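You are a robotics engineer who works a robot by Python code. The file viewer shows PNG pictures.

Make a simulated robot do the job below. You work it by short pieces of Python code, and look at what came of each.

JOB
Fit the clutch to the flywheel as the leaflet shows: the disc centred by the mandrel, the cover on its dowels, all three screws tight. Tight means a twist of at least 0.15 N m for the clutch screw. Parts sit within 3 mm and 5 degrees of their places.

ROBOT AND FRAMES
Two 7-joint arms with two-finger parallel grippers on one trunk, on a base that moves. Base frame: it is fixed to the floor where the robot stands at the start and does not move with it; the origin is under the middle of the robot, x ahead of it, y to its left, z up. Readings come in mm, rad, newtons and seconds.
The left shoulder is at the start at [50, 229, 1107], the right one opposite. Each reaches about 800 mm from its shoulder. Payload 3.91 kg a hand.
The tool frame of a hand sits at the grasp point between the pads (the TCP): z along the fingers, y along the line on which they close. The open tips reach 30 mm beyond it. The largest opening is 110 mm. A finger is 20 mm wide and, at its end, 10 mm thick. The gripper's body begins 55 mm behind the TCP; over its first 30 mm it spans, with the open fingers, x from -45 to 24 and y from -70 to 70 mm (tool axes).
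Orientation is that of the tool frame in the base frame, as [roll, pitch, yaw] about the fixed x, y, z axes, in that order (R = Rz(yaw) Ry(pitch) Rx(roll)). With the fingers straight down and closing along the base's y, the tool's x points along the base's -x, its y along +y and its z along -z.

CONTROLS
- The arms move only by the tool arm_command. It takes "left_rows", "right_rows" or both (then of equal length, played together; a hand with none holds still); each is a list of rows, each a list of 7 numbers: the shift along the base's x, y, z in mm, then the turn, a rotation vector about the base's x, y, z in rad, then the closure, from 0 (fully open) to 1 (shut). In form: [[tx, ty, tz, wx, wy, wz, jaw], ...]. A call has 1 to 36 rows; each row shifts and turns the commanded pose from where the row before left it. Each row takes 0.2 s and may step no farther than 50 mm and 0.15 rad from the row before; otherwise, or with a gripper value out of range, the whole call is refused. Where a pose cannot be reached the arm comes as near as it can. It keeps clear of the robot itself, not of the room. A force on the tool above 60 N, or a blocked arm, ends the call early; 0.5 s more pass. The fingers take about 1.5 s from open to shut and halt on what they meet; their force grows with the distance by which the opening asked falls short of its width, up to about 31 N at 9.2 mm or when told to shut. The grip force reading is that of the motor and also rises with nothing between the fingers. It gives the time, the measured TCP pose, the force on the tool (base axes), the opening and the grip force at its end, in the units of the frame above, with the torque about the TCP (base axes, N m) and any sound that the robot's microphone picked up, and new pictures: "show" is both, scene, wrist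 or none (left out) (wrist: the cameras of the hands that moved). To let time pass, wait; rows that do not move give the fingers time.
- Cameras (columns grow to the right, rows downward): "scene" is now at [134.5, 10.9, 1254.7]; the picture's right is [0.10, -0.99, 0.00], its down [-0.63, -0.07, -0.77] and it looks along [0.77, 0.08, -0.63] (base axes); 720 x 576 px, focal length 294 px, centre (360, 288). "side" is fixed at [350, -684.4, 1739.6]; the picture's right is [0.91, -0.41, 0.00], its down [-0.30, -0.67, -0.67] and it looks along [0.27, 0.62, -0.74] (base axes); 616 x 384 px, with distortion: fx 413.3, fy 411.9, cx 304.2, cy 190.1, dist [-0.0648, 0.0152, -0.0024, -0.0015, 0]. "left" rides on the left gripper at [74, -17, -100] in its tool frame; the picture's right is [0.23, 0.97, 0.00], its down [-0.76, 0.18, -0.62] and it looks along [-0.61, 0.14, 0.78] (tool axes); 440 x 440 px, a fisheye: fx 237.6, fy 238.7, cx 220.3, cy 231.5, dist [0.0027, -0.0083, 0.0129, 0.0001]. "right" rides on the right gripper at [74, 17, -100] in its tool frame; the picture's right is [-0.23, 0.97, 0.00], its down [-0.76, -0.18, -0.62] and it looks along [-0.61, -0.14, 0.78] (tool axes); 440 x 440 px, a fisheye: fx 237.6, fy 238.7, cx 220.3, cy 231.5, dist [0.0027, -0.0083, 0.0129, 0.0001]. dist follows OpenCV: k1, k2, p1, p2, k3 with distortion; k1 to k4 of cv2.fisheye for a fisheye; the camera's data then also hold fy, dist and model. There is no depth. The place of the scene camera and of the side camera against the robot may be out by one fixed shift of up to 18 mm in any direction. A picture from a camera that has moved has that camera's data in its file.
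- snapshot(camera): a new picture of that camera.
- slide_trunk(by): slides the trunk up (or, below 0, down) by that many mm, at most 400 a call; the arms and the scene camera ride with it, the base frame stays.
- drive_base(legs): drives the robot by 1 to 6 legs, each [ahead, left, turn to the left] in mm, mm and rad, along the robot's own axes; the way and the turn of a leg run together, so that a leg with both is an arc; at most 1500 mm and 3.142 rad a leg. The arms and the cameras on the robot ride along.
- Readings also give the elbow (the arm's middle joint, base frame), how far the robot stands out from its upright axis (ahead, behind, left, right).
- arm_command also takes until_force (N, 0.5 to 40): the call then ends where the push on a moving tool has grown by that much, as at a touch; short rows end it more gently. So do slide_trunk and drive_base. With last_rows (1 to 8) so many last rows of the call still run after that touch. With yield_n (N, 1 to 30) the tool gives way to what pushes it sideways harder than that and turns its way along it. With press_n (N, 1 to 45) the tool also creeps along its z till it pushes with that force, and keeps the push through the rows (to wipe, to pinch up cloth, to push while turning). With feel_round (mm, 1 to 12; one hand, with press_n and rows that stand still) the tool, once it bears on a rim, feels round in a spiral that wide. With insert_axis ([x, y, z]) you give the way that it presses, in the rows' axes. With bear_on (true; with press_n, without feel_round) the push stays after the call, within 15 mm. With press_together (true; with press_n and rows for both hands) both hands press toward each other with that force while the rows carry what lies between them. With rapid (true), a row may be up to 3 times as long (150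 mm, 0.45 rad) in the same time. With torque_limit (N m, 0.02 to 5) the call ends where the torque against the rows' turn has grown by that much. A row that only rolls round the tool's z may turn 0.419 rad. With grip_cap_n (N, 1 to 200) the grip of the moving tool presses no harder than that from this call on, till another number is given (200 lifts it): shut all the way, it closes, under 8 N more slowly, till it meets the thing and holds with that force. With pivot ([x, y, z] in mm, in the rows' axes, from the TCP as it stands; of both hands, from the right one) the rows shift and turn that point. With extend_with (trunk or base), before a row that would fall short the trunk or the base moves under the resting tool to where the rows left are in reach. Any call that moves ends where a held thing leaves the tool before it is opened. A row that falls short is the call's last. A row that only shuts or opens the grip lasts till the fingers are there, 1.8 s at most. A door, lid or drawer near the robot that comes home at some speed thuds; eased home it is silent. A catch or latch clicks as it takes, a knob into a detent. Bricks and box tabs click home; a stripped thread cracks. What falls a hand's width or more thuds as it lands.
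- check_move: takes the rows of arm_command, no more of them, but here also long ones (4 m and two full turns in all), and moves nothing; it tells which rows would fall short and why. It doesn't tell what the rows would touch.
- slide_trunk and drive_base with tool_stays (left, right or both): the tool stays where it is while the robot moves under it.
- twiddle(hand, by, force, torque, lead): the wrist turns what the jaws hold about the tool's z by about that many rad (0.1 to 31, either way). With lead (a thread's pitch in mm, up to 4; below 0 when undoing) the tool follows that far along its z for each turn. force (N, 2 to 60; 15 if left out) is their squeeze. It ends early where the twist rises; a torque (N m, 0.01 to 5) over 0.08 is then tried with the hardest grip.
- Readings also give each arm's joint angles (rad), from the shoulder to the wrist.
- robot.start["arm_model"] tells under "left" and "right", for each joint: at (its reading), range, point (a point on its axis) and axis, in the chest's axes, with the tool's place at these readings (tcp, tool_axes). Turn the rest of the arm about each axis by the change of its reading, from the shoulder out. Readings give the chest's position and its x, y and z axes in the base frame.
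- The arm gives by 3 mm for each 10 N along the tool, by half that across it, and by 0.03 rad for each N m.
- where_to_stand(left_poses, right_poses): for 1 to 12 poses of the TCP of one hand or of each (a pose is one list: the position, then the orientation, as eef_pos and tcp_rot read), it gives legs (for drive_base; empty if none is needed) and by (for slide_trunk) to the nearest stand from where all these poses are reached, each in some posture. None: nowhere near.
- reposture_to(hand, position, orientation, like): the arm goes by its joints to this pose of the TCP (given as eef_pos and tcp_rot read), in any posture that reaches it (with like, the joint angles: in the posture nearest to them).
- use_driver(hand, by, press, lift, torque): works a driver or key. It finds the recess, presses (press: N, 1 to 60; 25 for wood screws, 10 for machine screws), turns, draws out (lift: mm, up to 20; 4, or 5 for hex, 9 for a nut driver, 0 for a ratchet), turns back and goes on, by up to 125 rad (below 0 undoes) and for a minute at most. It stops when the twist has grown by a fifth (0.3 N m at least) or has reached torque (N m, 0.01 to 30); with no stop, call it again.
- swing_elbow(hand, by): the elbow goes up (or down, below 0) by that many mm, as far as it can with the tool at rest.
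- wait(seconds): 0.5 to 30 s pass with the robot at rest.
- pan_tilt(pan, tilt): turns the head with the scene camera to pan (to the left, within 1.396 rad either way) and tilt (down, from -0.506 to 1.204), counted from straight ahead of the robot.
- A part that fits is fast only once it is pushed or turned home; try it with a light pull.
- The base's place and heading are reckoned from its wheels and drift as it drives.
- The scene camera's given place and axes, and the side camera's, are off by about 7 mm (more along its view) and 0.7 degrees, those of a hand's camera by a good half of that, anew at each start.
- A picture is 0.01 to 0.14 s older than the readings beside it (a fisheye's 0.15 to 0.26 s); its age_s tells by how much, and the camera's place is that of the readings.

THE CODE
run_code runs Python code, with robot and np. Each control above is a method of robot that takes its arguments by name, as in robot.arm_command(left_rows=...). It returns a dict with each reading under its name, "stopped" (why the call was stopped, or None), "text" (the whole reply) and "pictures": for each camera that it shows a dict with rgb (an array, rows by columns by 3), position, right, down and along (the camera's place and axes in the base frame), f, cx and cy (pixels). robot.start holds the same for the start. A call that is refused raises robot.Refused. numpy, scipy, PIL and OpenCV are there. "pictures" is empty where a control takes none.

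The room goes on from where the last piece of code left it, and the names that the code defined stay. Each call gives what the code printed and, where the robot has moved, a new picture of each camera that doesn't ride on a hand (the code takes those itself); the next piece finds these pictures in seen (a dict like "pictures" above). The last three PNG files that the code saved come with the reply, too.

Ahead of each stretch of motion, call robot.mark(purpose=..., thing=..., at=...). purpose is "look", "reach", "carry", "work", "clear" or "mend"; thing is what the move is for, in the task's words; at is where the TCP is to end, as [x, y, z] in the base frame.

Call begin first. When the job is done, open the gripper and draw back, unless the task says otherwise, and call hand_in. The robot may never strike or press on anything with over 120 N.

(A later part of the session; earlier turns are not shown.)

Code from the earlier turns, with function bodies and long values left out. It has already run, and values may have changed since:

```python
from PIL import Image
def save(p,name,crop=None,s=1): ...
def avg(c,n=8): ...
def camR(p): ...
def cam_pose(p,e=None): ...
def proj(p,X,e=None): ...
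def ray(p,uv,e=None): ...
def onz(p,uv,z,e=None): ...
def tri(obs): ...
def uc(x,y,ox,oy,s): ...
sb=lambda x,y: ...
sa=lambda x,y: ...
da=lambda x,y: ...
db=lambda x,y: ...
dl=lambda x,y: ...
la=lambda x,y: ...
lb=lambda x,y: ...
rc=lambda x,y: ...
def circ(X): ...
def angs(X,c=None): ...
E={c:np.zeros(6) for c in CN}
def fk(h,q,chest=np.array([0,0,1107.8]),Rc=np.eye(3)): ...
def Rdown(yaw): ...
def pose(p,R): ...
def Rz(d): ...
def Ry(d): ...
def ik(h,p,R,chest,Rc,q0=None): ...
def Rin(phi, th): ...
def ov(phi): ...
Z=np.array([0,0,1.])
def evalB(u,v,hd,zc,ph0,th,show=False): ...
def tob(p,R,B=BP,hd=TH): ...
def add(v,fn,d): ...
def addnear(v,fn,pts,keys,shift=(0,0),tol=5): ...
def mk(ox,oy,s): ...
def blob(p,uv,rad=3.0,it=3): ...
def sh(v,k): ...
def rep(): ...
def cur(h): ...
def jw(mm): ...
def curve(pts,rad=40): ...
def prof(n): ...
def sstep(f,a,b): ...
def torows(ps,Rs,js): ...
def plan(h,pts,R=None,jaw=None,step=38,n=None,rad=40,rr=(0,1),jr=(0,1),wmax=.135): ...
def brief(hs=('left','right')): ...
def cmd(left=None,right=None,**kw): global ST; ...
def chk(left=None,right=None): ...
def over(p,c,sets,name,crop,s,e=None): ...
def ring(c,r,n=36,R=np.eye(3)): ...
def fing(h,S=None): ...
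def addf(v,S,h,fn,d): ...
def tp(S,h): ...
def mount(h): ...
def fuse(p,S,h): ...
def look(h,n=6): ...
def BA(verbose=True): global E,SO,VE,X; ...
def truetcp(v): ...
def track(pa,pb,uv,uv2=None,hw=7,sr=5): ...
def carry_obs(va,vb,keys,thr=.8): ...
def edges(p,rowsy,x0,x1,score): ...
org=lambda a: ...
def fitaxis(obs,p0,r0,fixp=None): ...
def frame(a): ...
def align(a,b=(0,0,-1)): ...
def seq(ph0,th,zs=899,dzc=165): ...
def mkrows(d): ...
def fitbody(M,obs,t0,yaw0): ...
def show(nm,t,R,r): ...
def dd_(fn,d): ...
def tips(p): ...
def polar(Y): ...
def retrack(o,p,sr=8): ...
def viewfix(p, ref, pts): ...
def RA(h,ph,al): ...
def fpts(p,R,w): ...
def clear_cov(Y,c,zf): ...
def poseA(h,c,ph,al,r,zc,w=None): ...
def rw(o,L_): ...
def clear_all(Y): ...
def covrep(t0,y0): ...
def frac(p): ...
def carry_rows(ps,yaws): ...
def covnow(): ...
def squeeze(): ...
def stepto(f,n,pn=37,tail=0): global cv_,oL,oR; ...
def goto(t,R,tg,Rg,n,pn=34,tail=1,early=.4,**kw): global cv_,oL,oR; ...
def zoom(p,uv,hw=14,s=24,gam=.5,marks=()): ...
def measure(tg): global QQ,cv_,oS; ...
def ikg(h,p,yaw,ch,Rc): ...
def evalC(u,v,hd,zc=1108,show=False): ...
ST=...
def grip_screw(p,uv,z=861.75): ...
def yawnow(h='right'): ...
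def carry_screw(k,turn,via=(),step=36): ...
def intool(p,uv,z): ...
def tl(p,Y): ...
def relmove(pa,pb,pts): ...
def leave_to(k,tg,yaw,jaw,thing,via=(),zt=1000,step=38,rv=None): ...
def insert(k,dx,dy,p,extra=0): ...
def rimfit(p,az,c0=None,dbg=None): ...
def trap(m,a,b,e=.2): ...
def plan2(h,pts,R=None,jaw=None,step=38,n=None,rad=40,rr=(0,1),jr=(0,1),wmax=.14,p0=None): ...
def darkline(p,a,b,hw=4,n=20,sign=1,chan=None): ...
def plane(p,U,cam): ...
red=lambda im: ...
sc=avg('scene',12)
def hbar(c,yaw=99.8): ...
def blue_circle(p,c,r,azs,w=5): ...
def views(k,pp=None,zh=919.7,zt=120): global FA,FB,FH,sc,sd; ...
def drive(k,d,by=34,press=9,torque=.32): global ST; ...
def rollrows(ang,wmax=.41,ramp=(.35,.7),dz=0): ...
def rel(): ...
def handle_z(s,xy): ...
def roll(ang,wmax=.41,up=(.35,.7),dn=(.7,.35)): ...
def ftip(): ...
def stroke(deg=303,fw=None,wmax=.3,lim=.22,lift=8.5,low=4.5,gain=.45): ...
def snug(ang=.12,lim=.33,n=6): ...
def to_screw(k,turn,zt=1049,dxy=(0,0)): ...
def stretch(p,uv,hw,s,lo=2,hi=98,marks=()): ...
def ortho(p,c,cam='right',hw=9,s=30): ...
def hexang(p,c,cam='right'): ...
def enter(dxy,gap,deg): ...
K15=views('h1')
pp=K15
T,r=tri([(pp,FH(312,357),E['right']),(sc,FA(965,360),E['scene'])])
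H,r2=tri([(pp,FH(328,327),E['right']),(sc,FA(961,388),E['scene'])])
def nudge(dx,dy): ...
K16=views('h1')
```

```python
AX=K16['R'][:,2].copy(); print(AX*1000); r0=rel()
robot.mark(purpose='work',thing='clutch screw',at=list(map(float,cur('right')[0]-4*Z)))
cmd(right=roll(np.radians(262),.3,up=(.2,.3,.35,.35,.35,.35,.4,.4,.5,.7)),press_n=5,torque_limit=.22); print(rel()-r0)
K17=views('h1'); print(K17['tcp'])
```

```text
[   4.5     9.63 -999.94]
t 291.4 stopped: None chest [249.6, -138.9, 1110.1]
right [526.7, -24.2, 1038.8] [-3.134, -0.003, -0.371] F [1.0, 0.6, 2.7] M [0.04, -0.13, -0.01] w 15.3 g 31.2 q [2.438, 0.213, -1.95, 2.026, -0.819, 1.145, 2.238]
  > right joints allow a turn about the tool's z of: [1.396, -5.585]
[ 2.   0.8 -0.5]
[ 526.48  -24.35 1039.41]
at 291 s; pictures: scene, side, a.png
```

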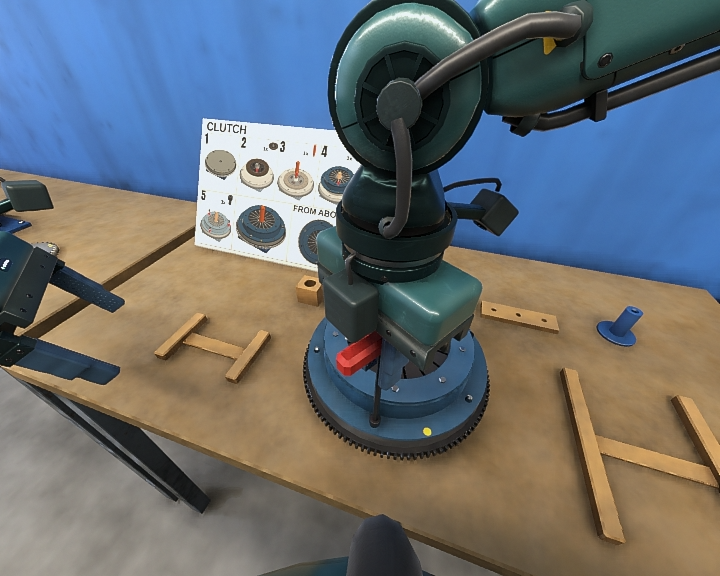

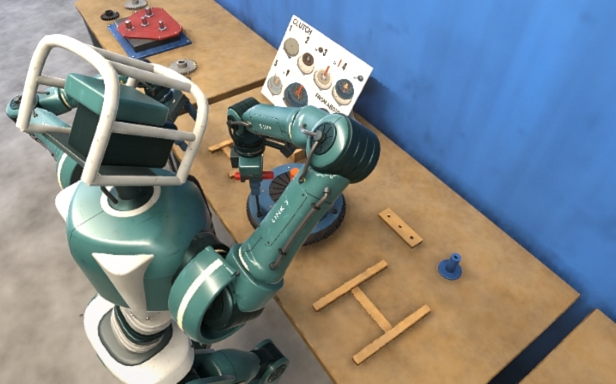

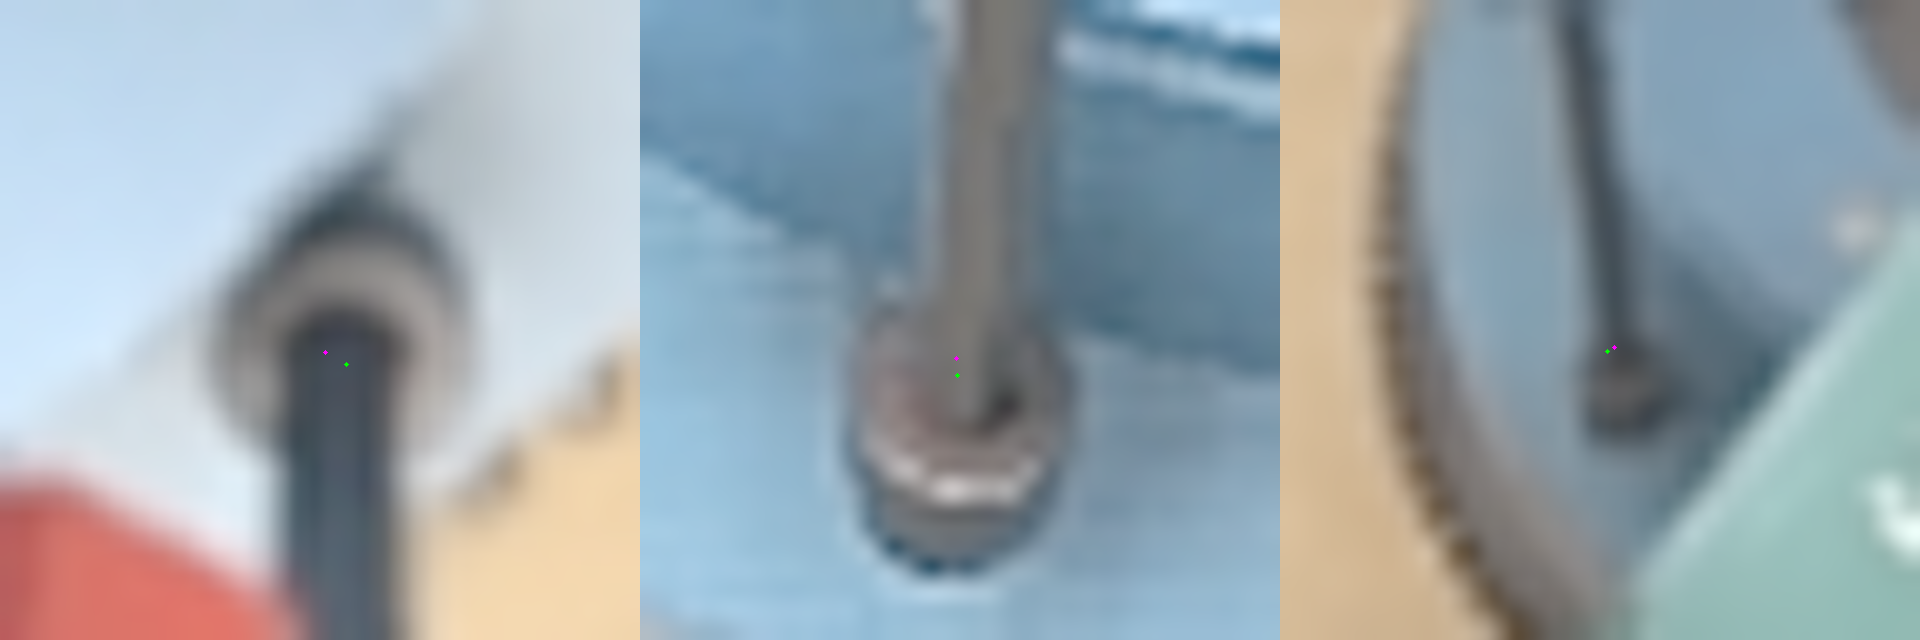

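```python
r0=rel(); sc17=sc
robot.mark(purpose='work',thing='clutch screw',at=list(map(float,cur('right')[0]+3*Z)))
cmd(right=[[0,0,2.5,0,0,0,1],[0,0,2,0,0,0,1]]+roll(-np.radians(270))); print(rel()-r0)
K18=views('h1'); print(K18['tcp'])
Image.fromarray(np.hstack([stretch(K18,(220,150),10,40,0,70),stretch(sc,FA(965,370),10,40,0,75)])).save('b.png')
```

```text
t 295.0 stopped: None chest [251.1, -138.7, 1110.2]
right [524.3, -24.0, 1041.8] [3.14, 0.001, -1.937] F [-0.3, -0.1, -0.9] M [-0.01, -0.01, 0.01] w 15.3 g 30.9 q [1.778, 0.26, -1.335, 2.016, -1.262, 1.737, -2.154]
  > right joints allow a turn about the tool's z of: [6.109, -0.873]
[-3.9 -0.   2.9]
[ 524.75  -23.99 1042.68]
at 295 s; pictures: scene, side, a.png, b.png
```

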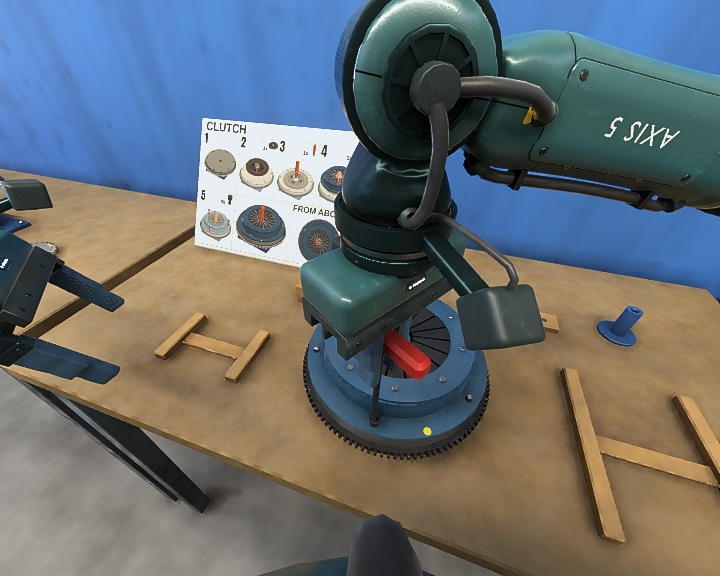

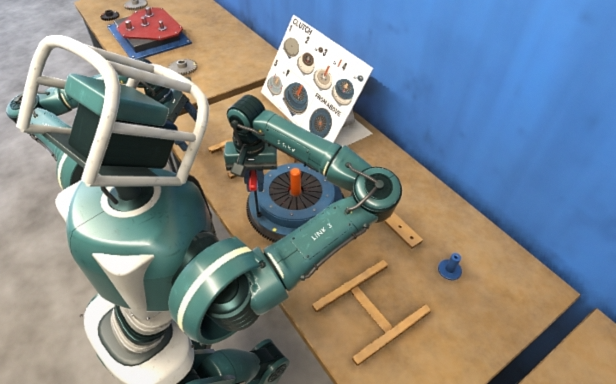

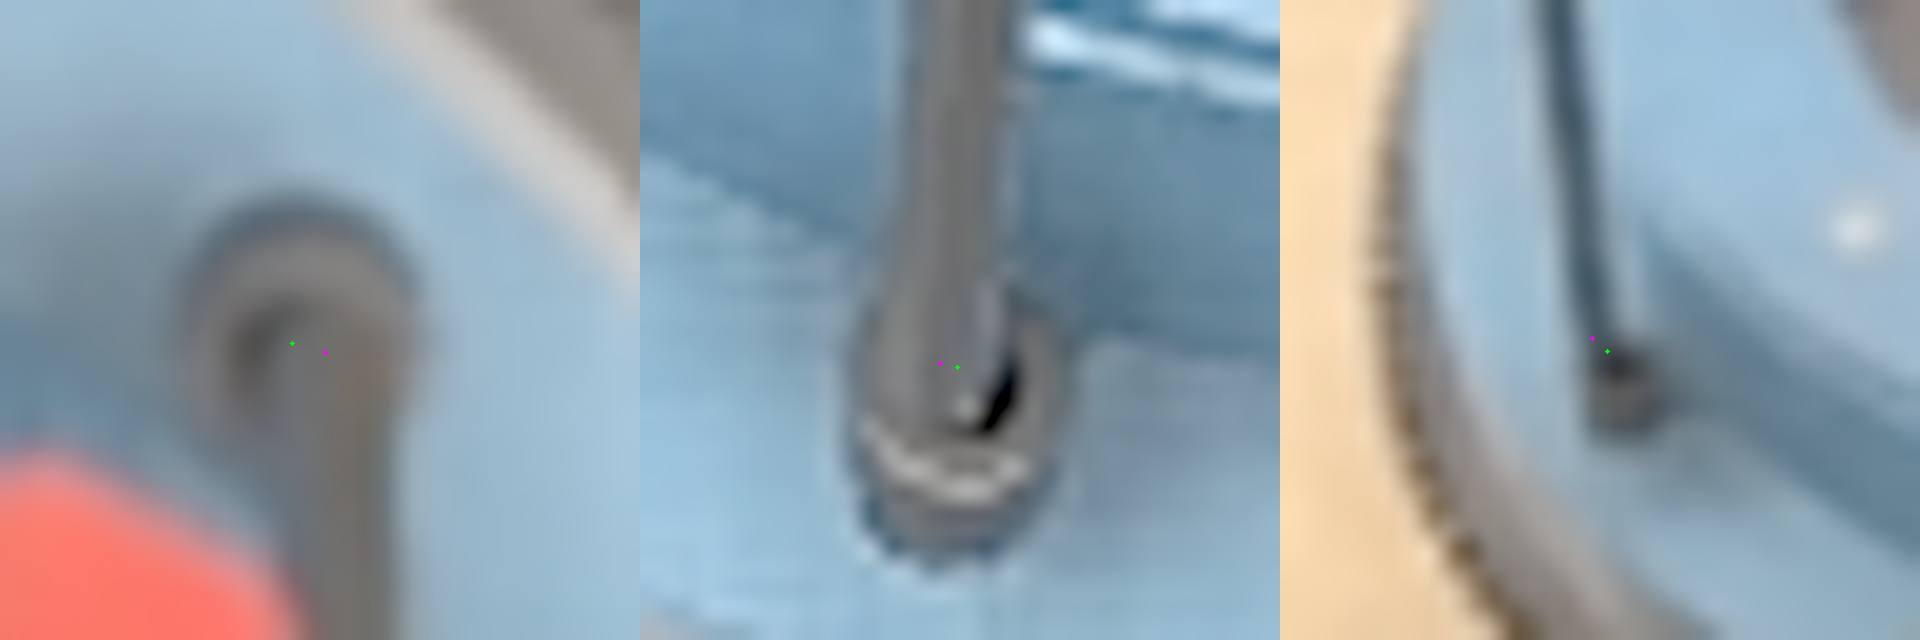

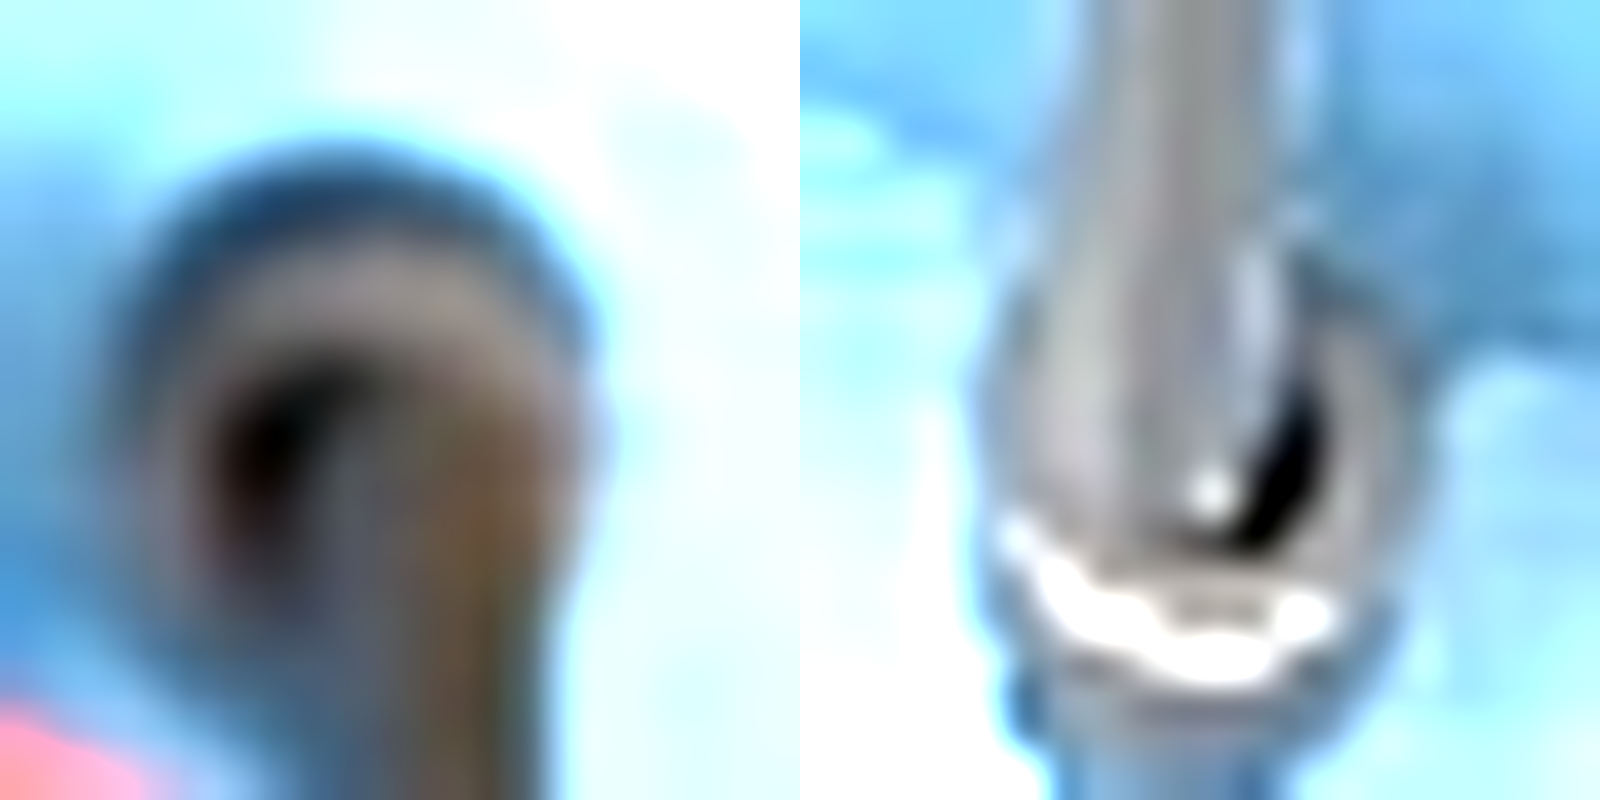

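```python
pp=K18
a=onz(pp,FH(300,340),919,E['right'])-onz(pp,FH(327,355),921.5,E['right']); b=onz(sc,FA(961,390),919,E['scene'])-onz(sc,FA(942,372),921.5,E['scene']); print(a,b)
d=(a[0]+b[0])/2
nudge(float(d[0]),float(d[1]))
K19=views('h1'); print(K19['tcp'])
```

```text
[[ 1.14 -0.67 -2.5 ]] [[ 0.76 -0.94 -2.5 ]]
t 296.7 stopped: stopped in row 6 (right hand): the force on the tool changed by as much as was asked; the commanded pose now lies on the row's line, as far along as the tool got chest [251.1, -138.8, 1110.2]
right [525.8, -25.4, 1041.1] [3.14, 0.003, -1.941] F [0.4, -0.5, 0.5] M [-0.04, -0.01, -0.03] w 15.3 g 30.8 q [1.775, 0.265, -1.339, 2.021, -1.267, 1.733, -2.15]
  > right joints allow a turn about the tool's z of: [6.109, -0.873]
  > stopped in row 6 (right hand): the force on the tool changed by as much as was asked; the commanded pose now lies on the row's line, as far along as the tool got
moved [ 1.5 -1.3 -0.7]
[ 525.96  -25.72 1041.23]
at 297 s; pictures: scene, side, a.png
```

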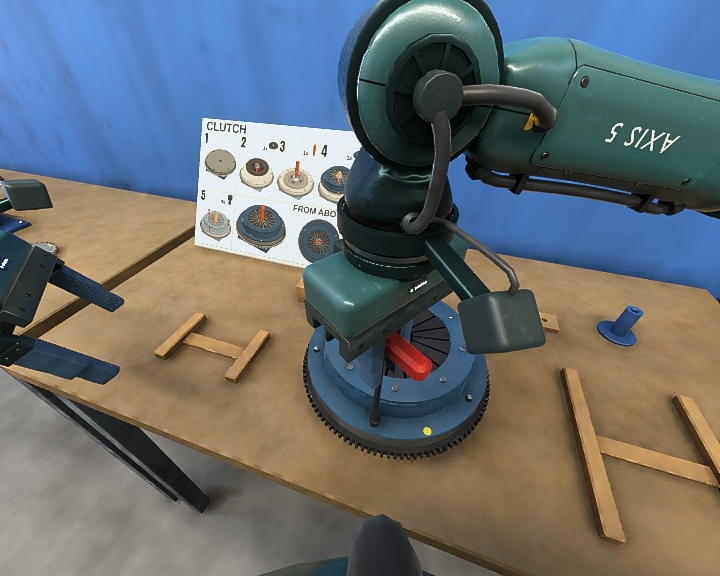

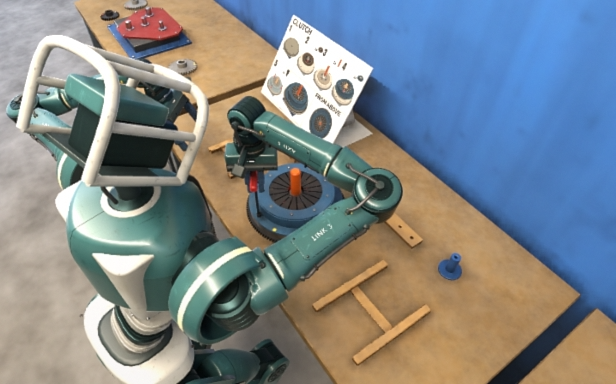

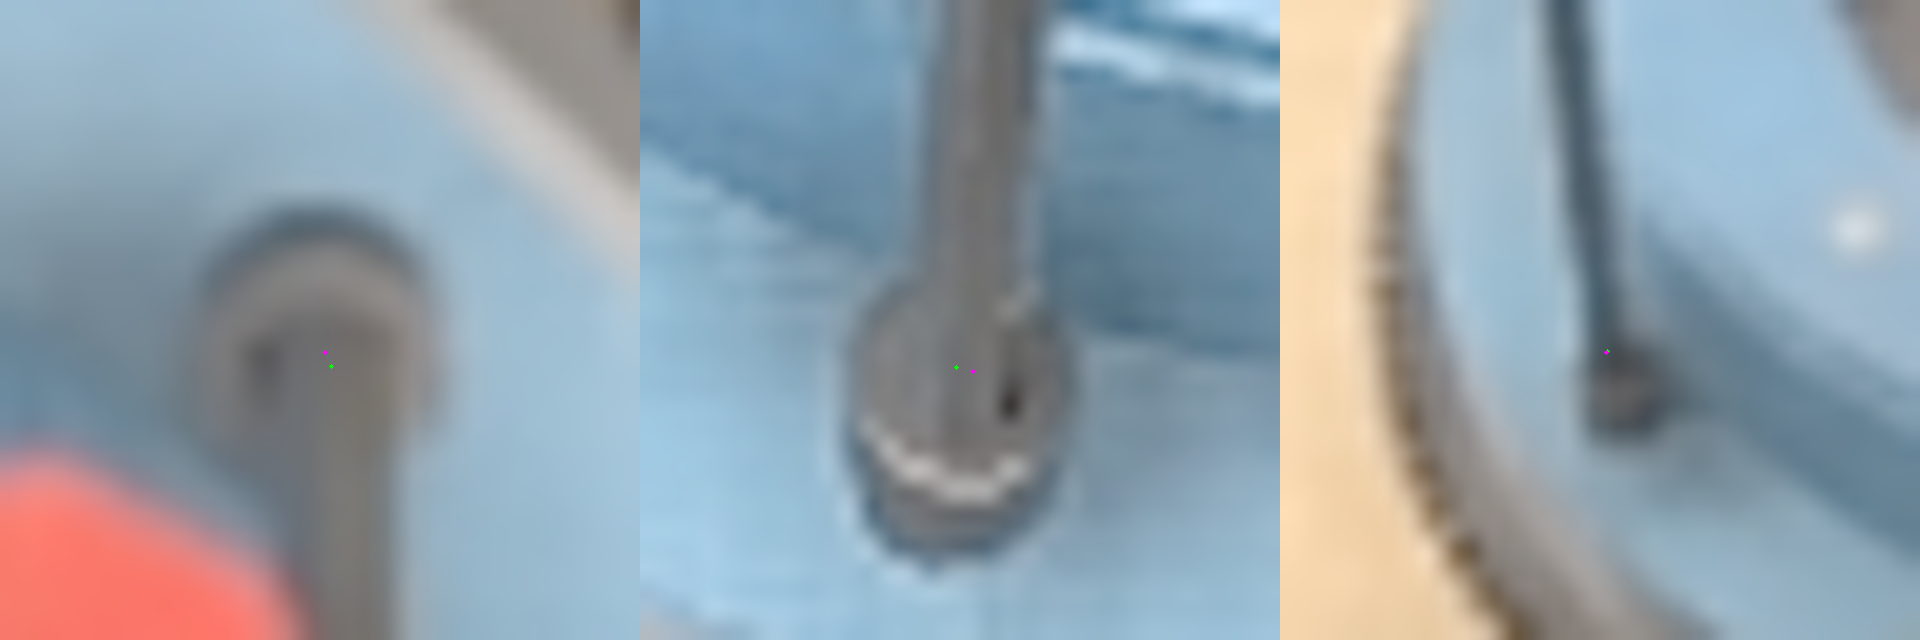

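```python
pp=K19; d=(onz(pp,FH(318,352),919,E['right'])-onz(pp,FH(327,356),919,E['right']))[0]; print(d)
AX=pp['R'][:,2].copy(); print(AX*1000); r0=rel()
robot.mark(purpose='work',thing='clutch screw',at=list(map(float,cur('right')[0]-4*Z)))
cmd(right=[[float(d[0]),float(d[1]),0,*map(float,AX*.02),1]]+[[0,0,0,*map(float,AX*.055),1]]*20,press_n=2.2,torque_limit=.22); print(rel()-r0)
K20=views('h1'); print(K20['tcp'])
```

```text
[ 0.25 -0.43  0.  ]
[  -0.88    3.16 -999.99]
t 301.3 stopped: None chest [251.0, -138.9, 1110.2]
right [526.3, -25.6, 1037.2] [3.14, 0.008, -3.062] F [0.3, -0.2, 2.7] M [-0.01, -0.01, 0.03] w 15.3 g 30.9 q [1.866, 0.281, -1.431, 2.028, -1.227, 1.639, -1.056]
  > right joints allow a turn about the tool's z of: [4.887, -1.92]
[ 0.6 -0.1 -3.9]
[ 526.27  -25.44 1037.28]
at 301 s; pictures: scene, side, a.png
```

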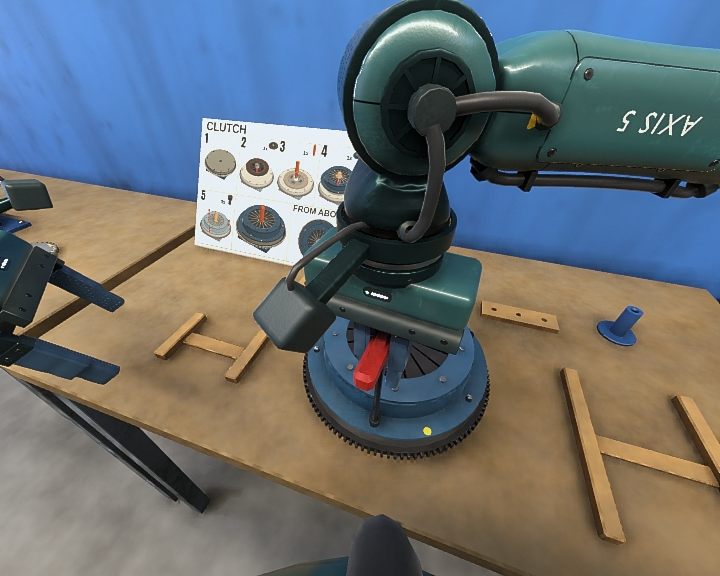

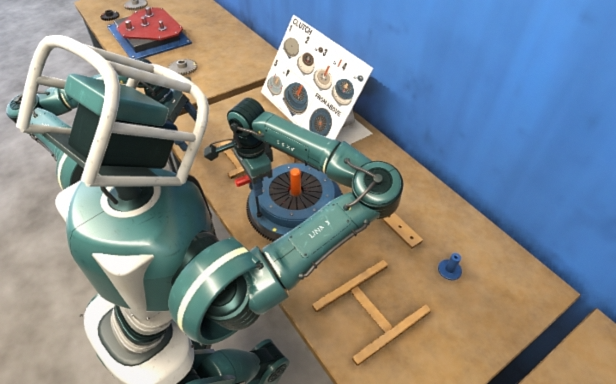

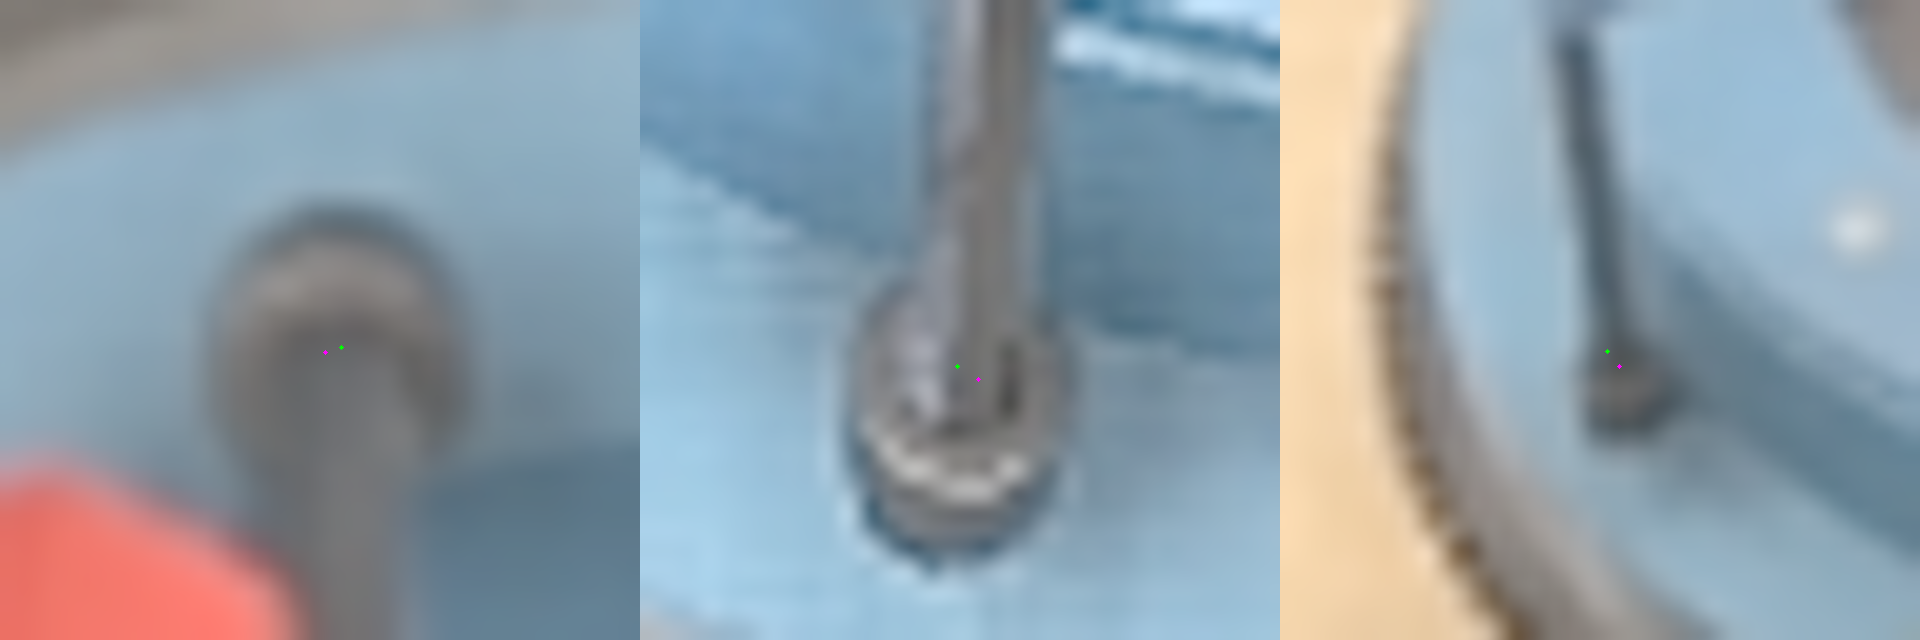

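```python
r0=rel()
robot.mark(purpose='work',thing='clutch screw',at=list(map(float,cur('right')[0]-1*Z)))
cmd(right=roll(np.radians(148),.3),press_n=5,torque_limit=.22); print(rel()-r0)
def back(deg=243,lift=9,low=4.5,c=(0,0)):
    p,_=cur('right'); r0=rel()
    robot.mark(purpose='work',thing='clutch screw',at=list(map(float,p)))
    cmd(right=[[float(c[0]*a),float(c[1]*a),lift*a,0,0,0,1] for a in(.45,.45,.1)]+roll(-np.radians(deg))+[[0,0,-low/2,0,0,0,1]]*2); print('rel',rel()-r0)
def fwd(deg=243,wmax=.3,lim=.22):
    p,_=cur('right'); r0=rel()
    robot.mark(purpose='work',thing='clutch screw',at=list(map(float,p-3*Z)))
    cmd(right=roll(np.radians(deg),wmax,up=(.05,.15,.4,.7)),press_n=5,torque_limit=lim); print('rel',rel()-r0)
back()
K21=views('h1'); print(K21['tcp'])
```

```text
t 303.9 stopped: None chest [251.1, -138.8, 1110.2]
right [526.1, -26.4, 1034.5] [-3.131, -0.004, 0.636] F [0.3, 1.6, 4.9] M [0.19, -0.17, 0.03] w 15.3 g 31.4 q [2.143, 0.29, -1.695, 2.032, -1.054, 1.374, 1.408]
  > right joints allow a turn about the tool's z of: [2.443, -4.538]
[-0.3 -0.9 -2.7]
t 307.7 stopped: None chest [251.2, -138.7, 1110.7]
right [527.4, -25.5, 1037.0] [-3.141, 0.01, -1.4] F [1.1, 0.1, 0.4] M [0.11, -0.11, -0.01] w 15.3 g 31.2 q [1.749, 0.265, -1.323, 2.026, -1.286, 1.745, -2.688]
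  > right joints allow a turn about the tool's z of: [6.283, -0.349]
rel [1.2 0.8 2. ]
[ 527.3   -25.6  1037.64]
at 308 s; pictures: scene, side, a.png
```

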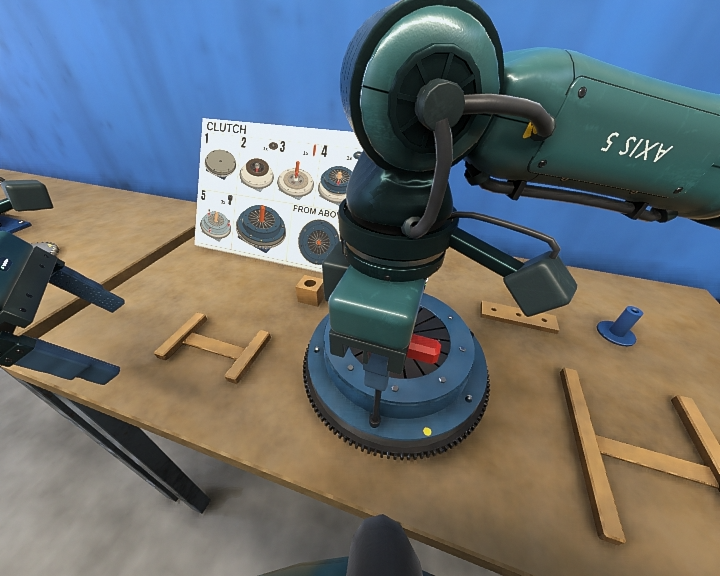

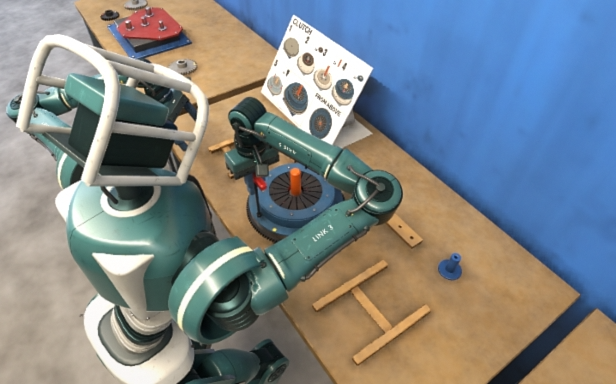

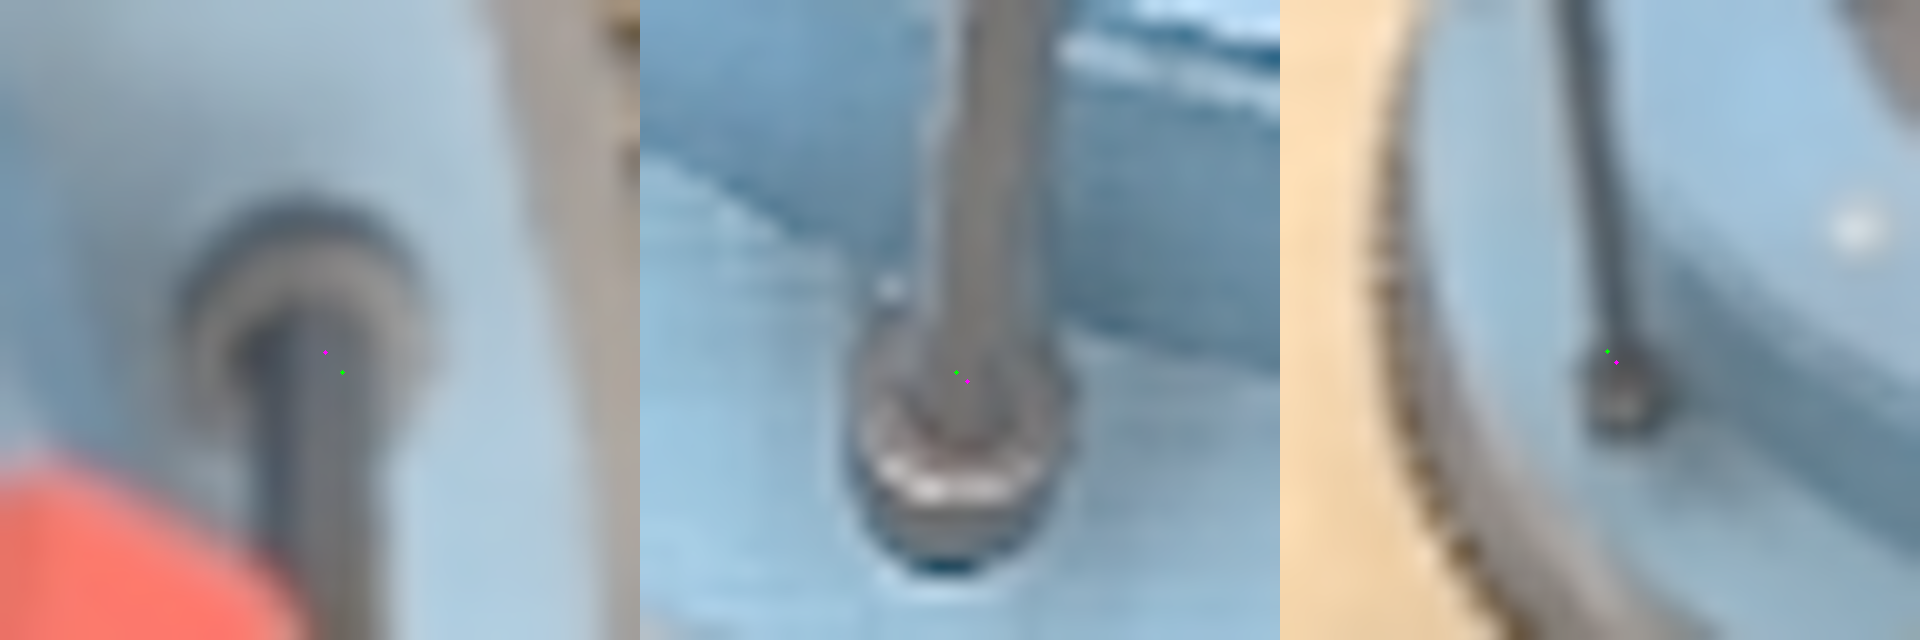

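```python
def fwd(deg=243,wmax=.3,lim=.22,gain=.45):
    p,_=cur('right'); r0=rel(); c=gain*ftip()
    robot.mark(purpose='work',thing='clutch screw',at=list(map(float,p-3*Z)))
    rows=roll(np.radians(deg),wmax,up=(.05,.15,.4,.7)); rows[0][0]=float(c[0]); rows[0][1]=float(c[1])
    cmd(right=rows,press_n=5,torque_limit=lim); print('rel',rel()-r0)
def cycle(n,zmax,**kw):
    for i in range(n):
        fwd(**kw)
        if ST['stopped'] or ST['right_eef_pos'][2]>zmax-.8*i: return False
        back()
        if ST['stopped'] or ST['right_force'][2]>3: return False
    return True
print(cycle(2,1036.5))
K22=views('h1'); print(K22['tcp'])
```

```text
t 311.8 stopped: None chest [251.8, -138.7, 1109.9]
right [527.3, -26.8, 1034.7] [-3.133, 0.0, 0.636] F [0.1, 0.9, 5.7] M [0.18, -0.05, -0.01] w 15.3 g 30.5 q [2.161, 0.284, -1.716, 2.03, -1.04, 1.358, 1.396]
  > right joints allow a turn about the tool's z of: [2.443, -4.538]
rel [-0.7 -1.3 -1.5]
t 315.7 stopped: None chest [252.0, -138.6, 1109.8]
right [527.4, -26.9, 1036.6] [-3.139, 0.013, -1.4] F [0.6, 0.8, 0.6] M [0.07, 0.02, 0.02] w 15.3 g 30.9 q [1.721, 0.262, -1.3, 2.032, -1.306, 1.766, -2.681]
  > right joints allow a turn about the tool's z of: [6.283, -0.349]
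rel [-0.1 -0.2  2. ]
t 319.8 stopped: None chest [251.9, -138.8, 1109.8]
right [527.7, -25.1, 1033.5] [-3.136, 0.003, 0.642] F [-1.0, 0.2, 3.9] M [-0.03, 0.03, 0.0] w 15.3 g 31.4 q [2.112, 0.288, -1.676, 2.026, -1.072, 1.398, 1.412]
  > right joints allow a turn about the tool's z of: [2.443, -4.538]
rel [ 0.4  2.  -3.1]
t 323.8 stopped: None chest [252.1, -138.7, 1109.9]
right [528.4, -24.6, 1035.9] [3.138, 0.006, -1.4] F [0.7, -0.6, -0.9] M [-0.01, -0.01, -0.03] w 15.3 g 30.9 q [1.744, 0.264, -1.33, 2.023, -1.29, 1.742, -2.691]
  > right joints allow a turn about the tool's z of: [6.283, -0.349]
rel [0.5 0.4 2.3]
True
[ 528.46  -24.57 1036.31]
at 324 s; pictures: scene, side, a.png
```

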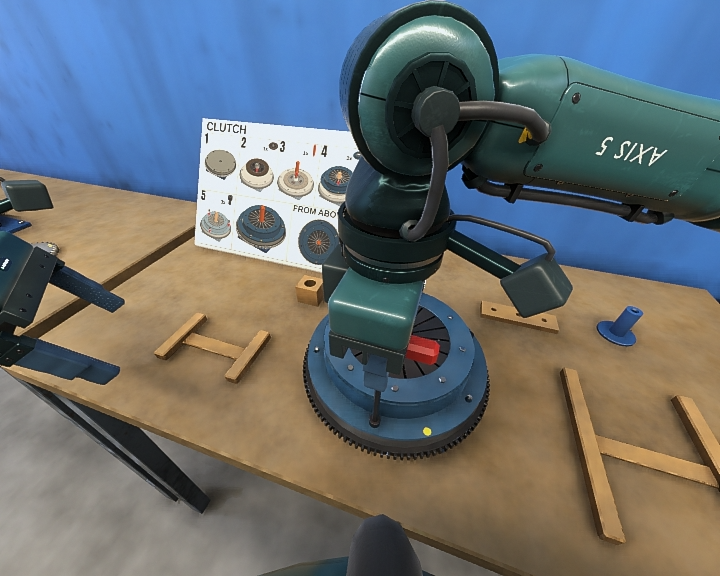

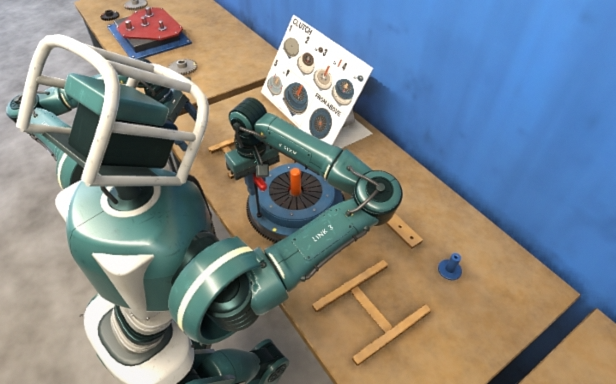

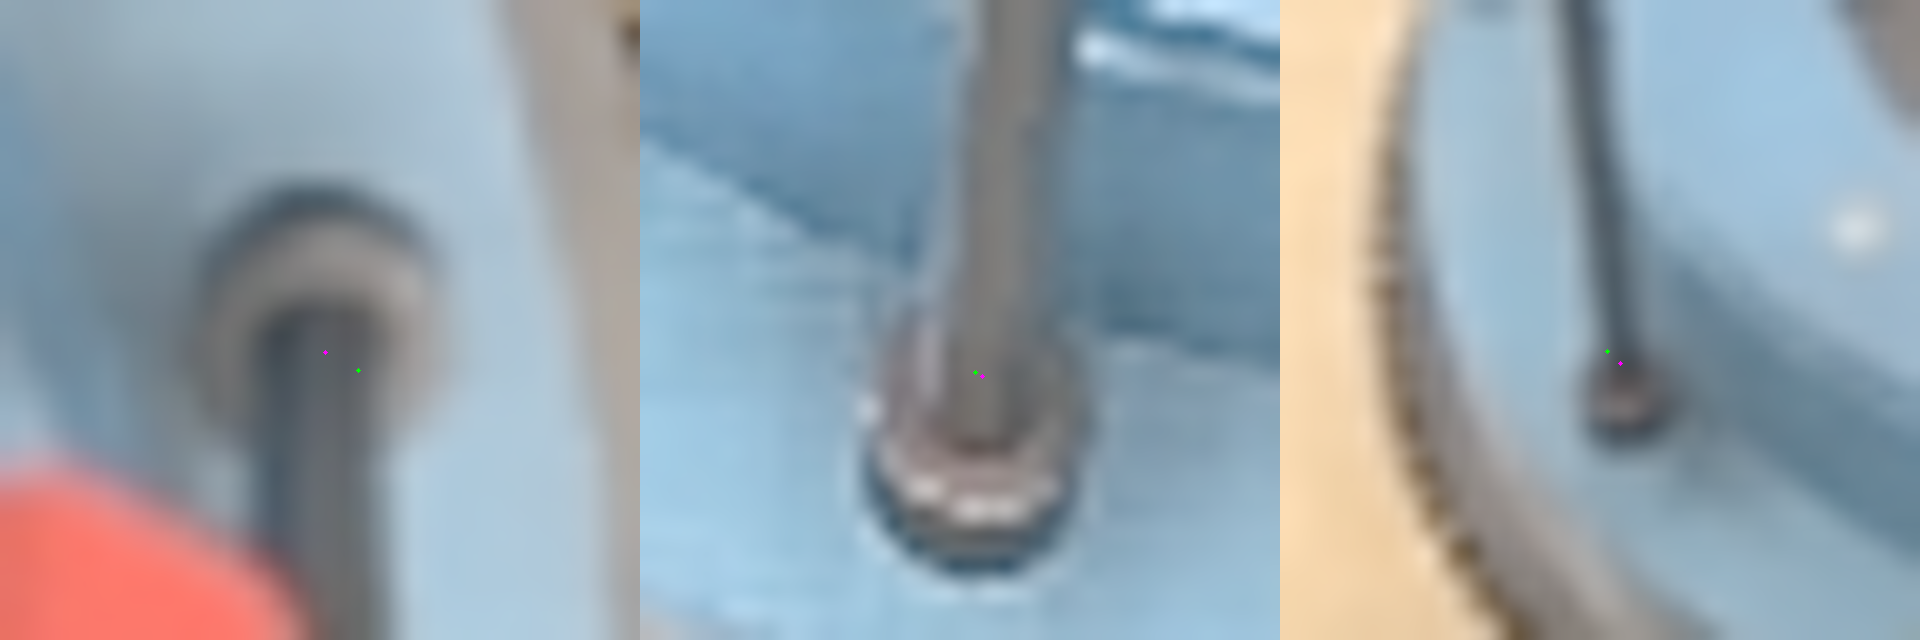

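```python
ok=cycle(1,1034.8)
if ok: ok=cycle(2,1034,wmax=.16)
print(ok)
K23=views('h1'); print(K23['tcp'])
```

```text
t 327.9 stopped: None chest [252.0, -138.7, 1109.9]
right [526.5, -24.6, 1032.3] [3.141, -0.003, 0.638] F [1.6, 0.9, 3.0] M [0.09, -0.14, 0.05] w 15.3 g 30.3 q [2.154, 0.279, -1.712, 2.032, -1.051, 1.361, 1.405]
  > right joints allow a turn about the tool's z of: [2.443, -4.538]
rel [-1.8  0.  -3.6]
t 331.7 stopped: None chest [252.0, -138.8, 1109.8]
right [527.0, -24.1, 1036.8] [3.139, 0.01, -1.399] F [0.9, -0.7, 0.9] M [-0.09, -0.09, 0.04] w 15.3 g 31.3 q [1.724, 0.258, -1.309, 2.026, -1.302, 1.763, -2.684]
  > right joints allow a turn about the tool's z of: [6.283, -0.349]
rel [0.5 0.6 4.6]
t 338.3 stopped: None chest [251.9, -138.8, 1109.8]
right [526.8, -25.8, 1031.2] [-3.136, 0.0, 0.644] F [0.3, -0.6, 3.1] M [0.04, 0.0, 0.01] w 15.3 g 31.2 q [2.114, 0.288, -1.681, 2.03, -1.075, 1.391, 1.414]
  > right joints allow a turn about the tool's z of: [2.443, -4.538]
rel [-0.1 -1.7 -5.6]
t 342.0 stopped: None chest [252.1, -138.7, 1109.5]
right [526.8, -24.7, 1034.9] [-3.14, 0.011, -1.396] F [0.4, -0.1, 0.6] M [0.03, -0.1, 0.04] w 15.3 g 30.3 q [1.745, 0.267, -1.328, 2.033, -1.295, 1.738, -2.688]
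  > right joints allow a turn about the tool's z of: [6.283, -0.349]
rel [-0.2  1.   4. ]
t 344.4 stopped: stopped in row 10 (right hand): the torque grew by the amount asked; the commanded pose is now the measured one chest [252.0, -138.8, 1109.4]
right [526.2, -26.2, 1032.4] [3.139, 0.006, -2.177] F [1.0, 0.3, 0.1] M [-0.03, -0.06, 0.03] w 15.3 g 31.5 q [1.791, 0.276, -1.384, 2.033, -1.274, 1.688, -1.922]
  > right joints allow a turn about the tool's z of: [5.76, -1.047]
  > stopped in row 10 (right hand): the torque grew by the amount asked; the commanded pose is now the measured one
rel [-0.5 -1.4 -2.4]
False
[ 526.69  -25.75 1032.27]
at 344 s; pictures: scene, side, a.png
```

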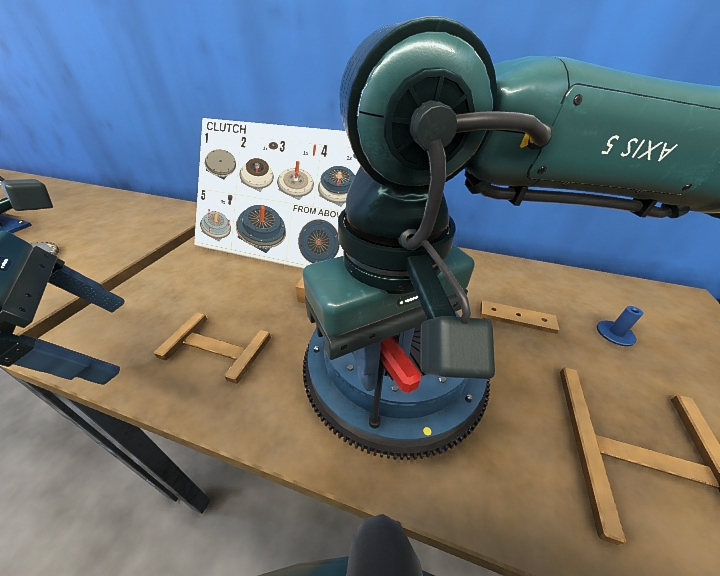

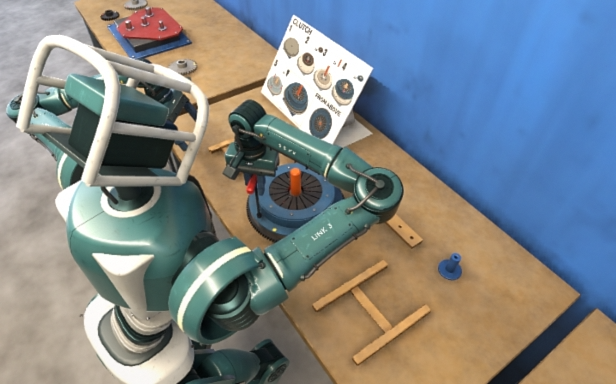

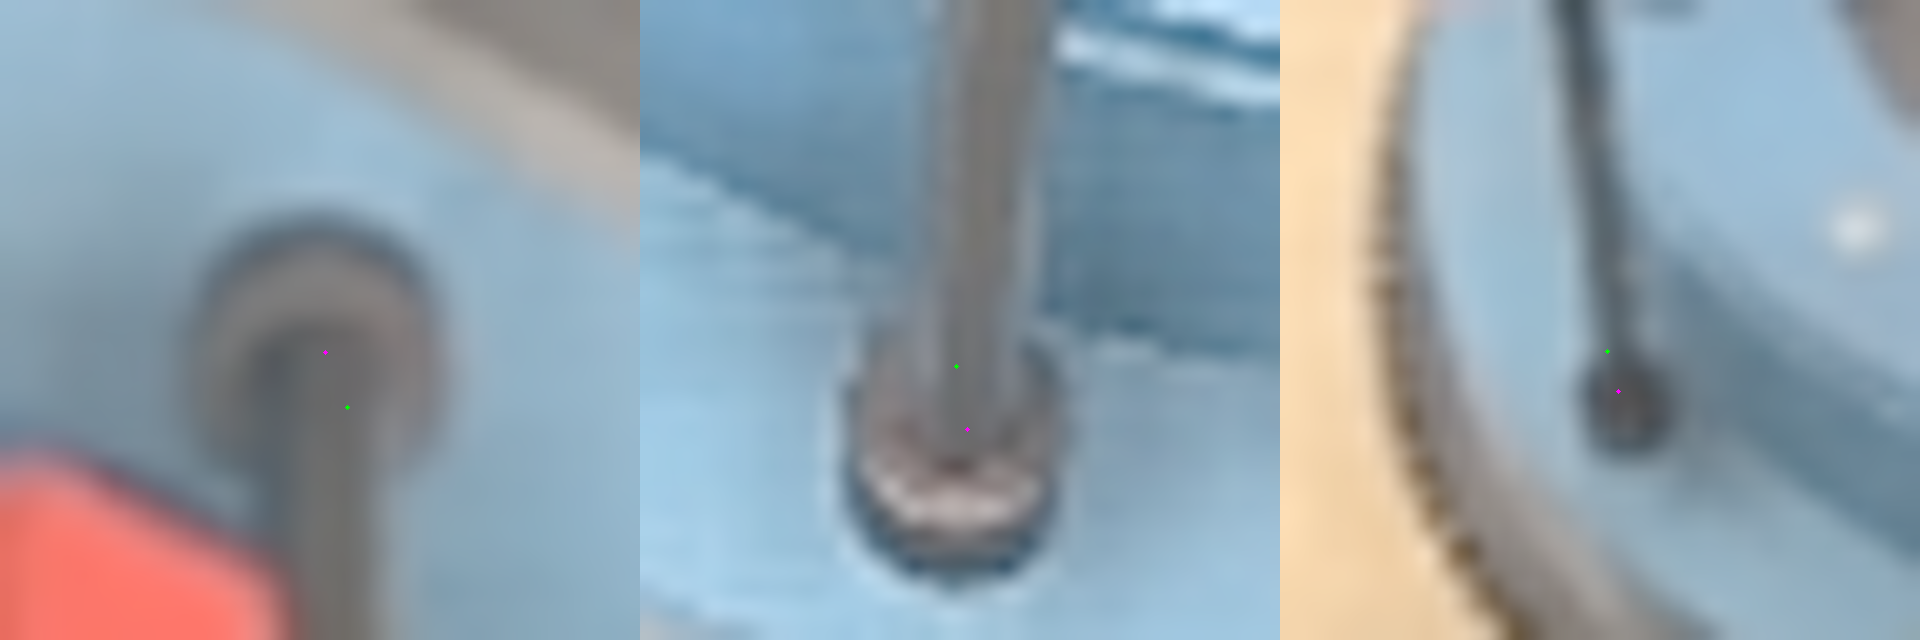

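```python
snug(.3,.33,15)
K24=views('h1'); print(K24['tcp'], ST['right_elbow'])
```

```text
t 346.4 stopped: stopped in row 8 (right hand): the torque grew by the amount asked; the commanded pose is now the measured one chest [252.0, -138.7, 1109.4]
right [525.9, -26.0, 1032.4] [-3.141, 0.008, -2.302] F [1.0, 1.0, -0.3] M [-0.02, 0.03, 0.09] w 15.3 g 31.0 q [1.801, 0.274, -1.393, 2.033, -1.271, 1.681, -1.798]
  > right joints allow a turn about the tool's z of: [5.76, -1.222]
  > stopped in row 8 (right hand): the torque grew by the amount asked; the commanded pose is now the measured one
turned 0.125
[ 526.67  -25.35 1032.44] [681.1, -282.0, 1182.9]
at 346 s; pictures: scene, side, a.png
```

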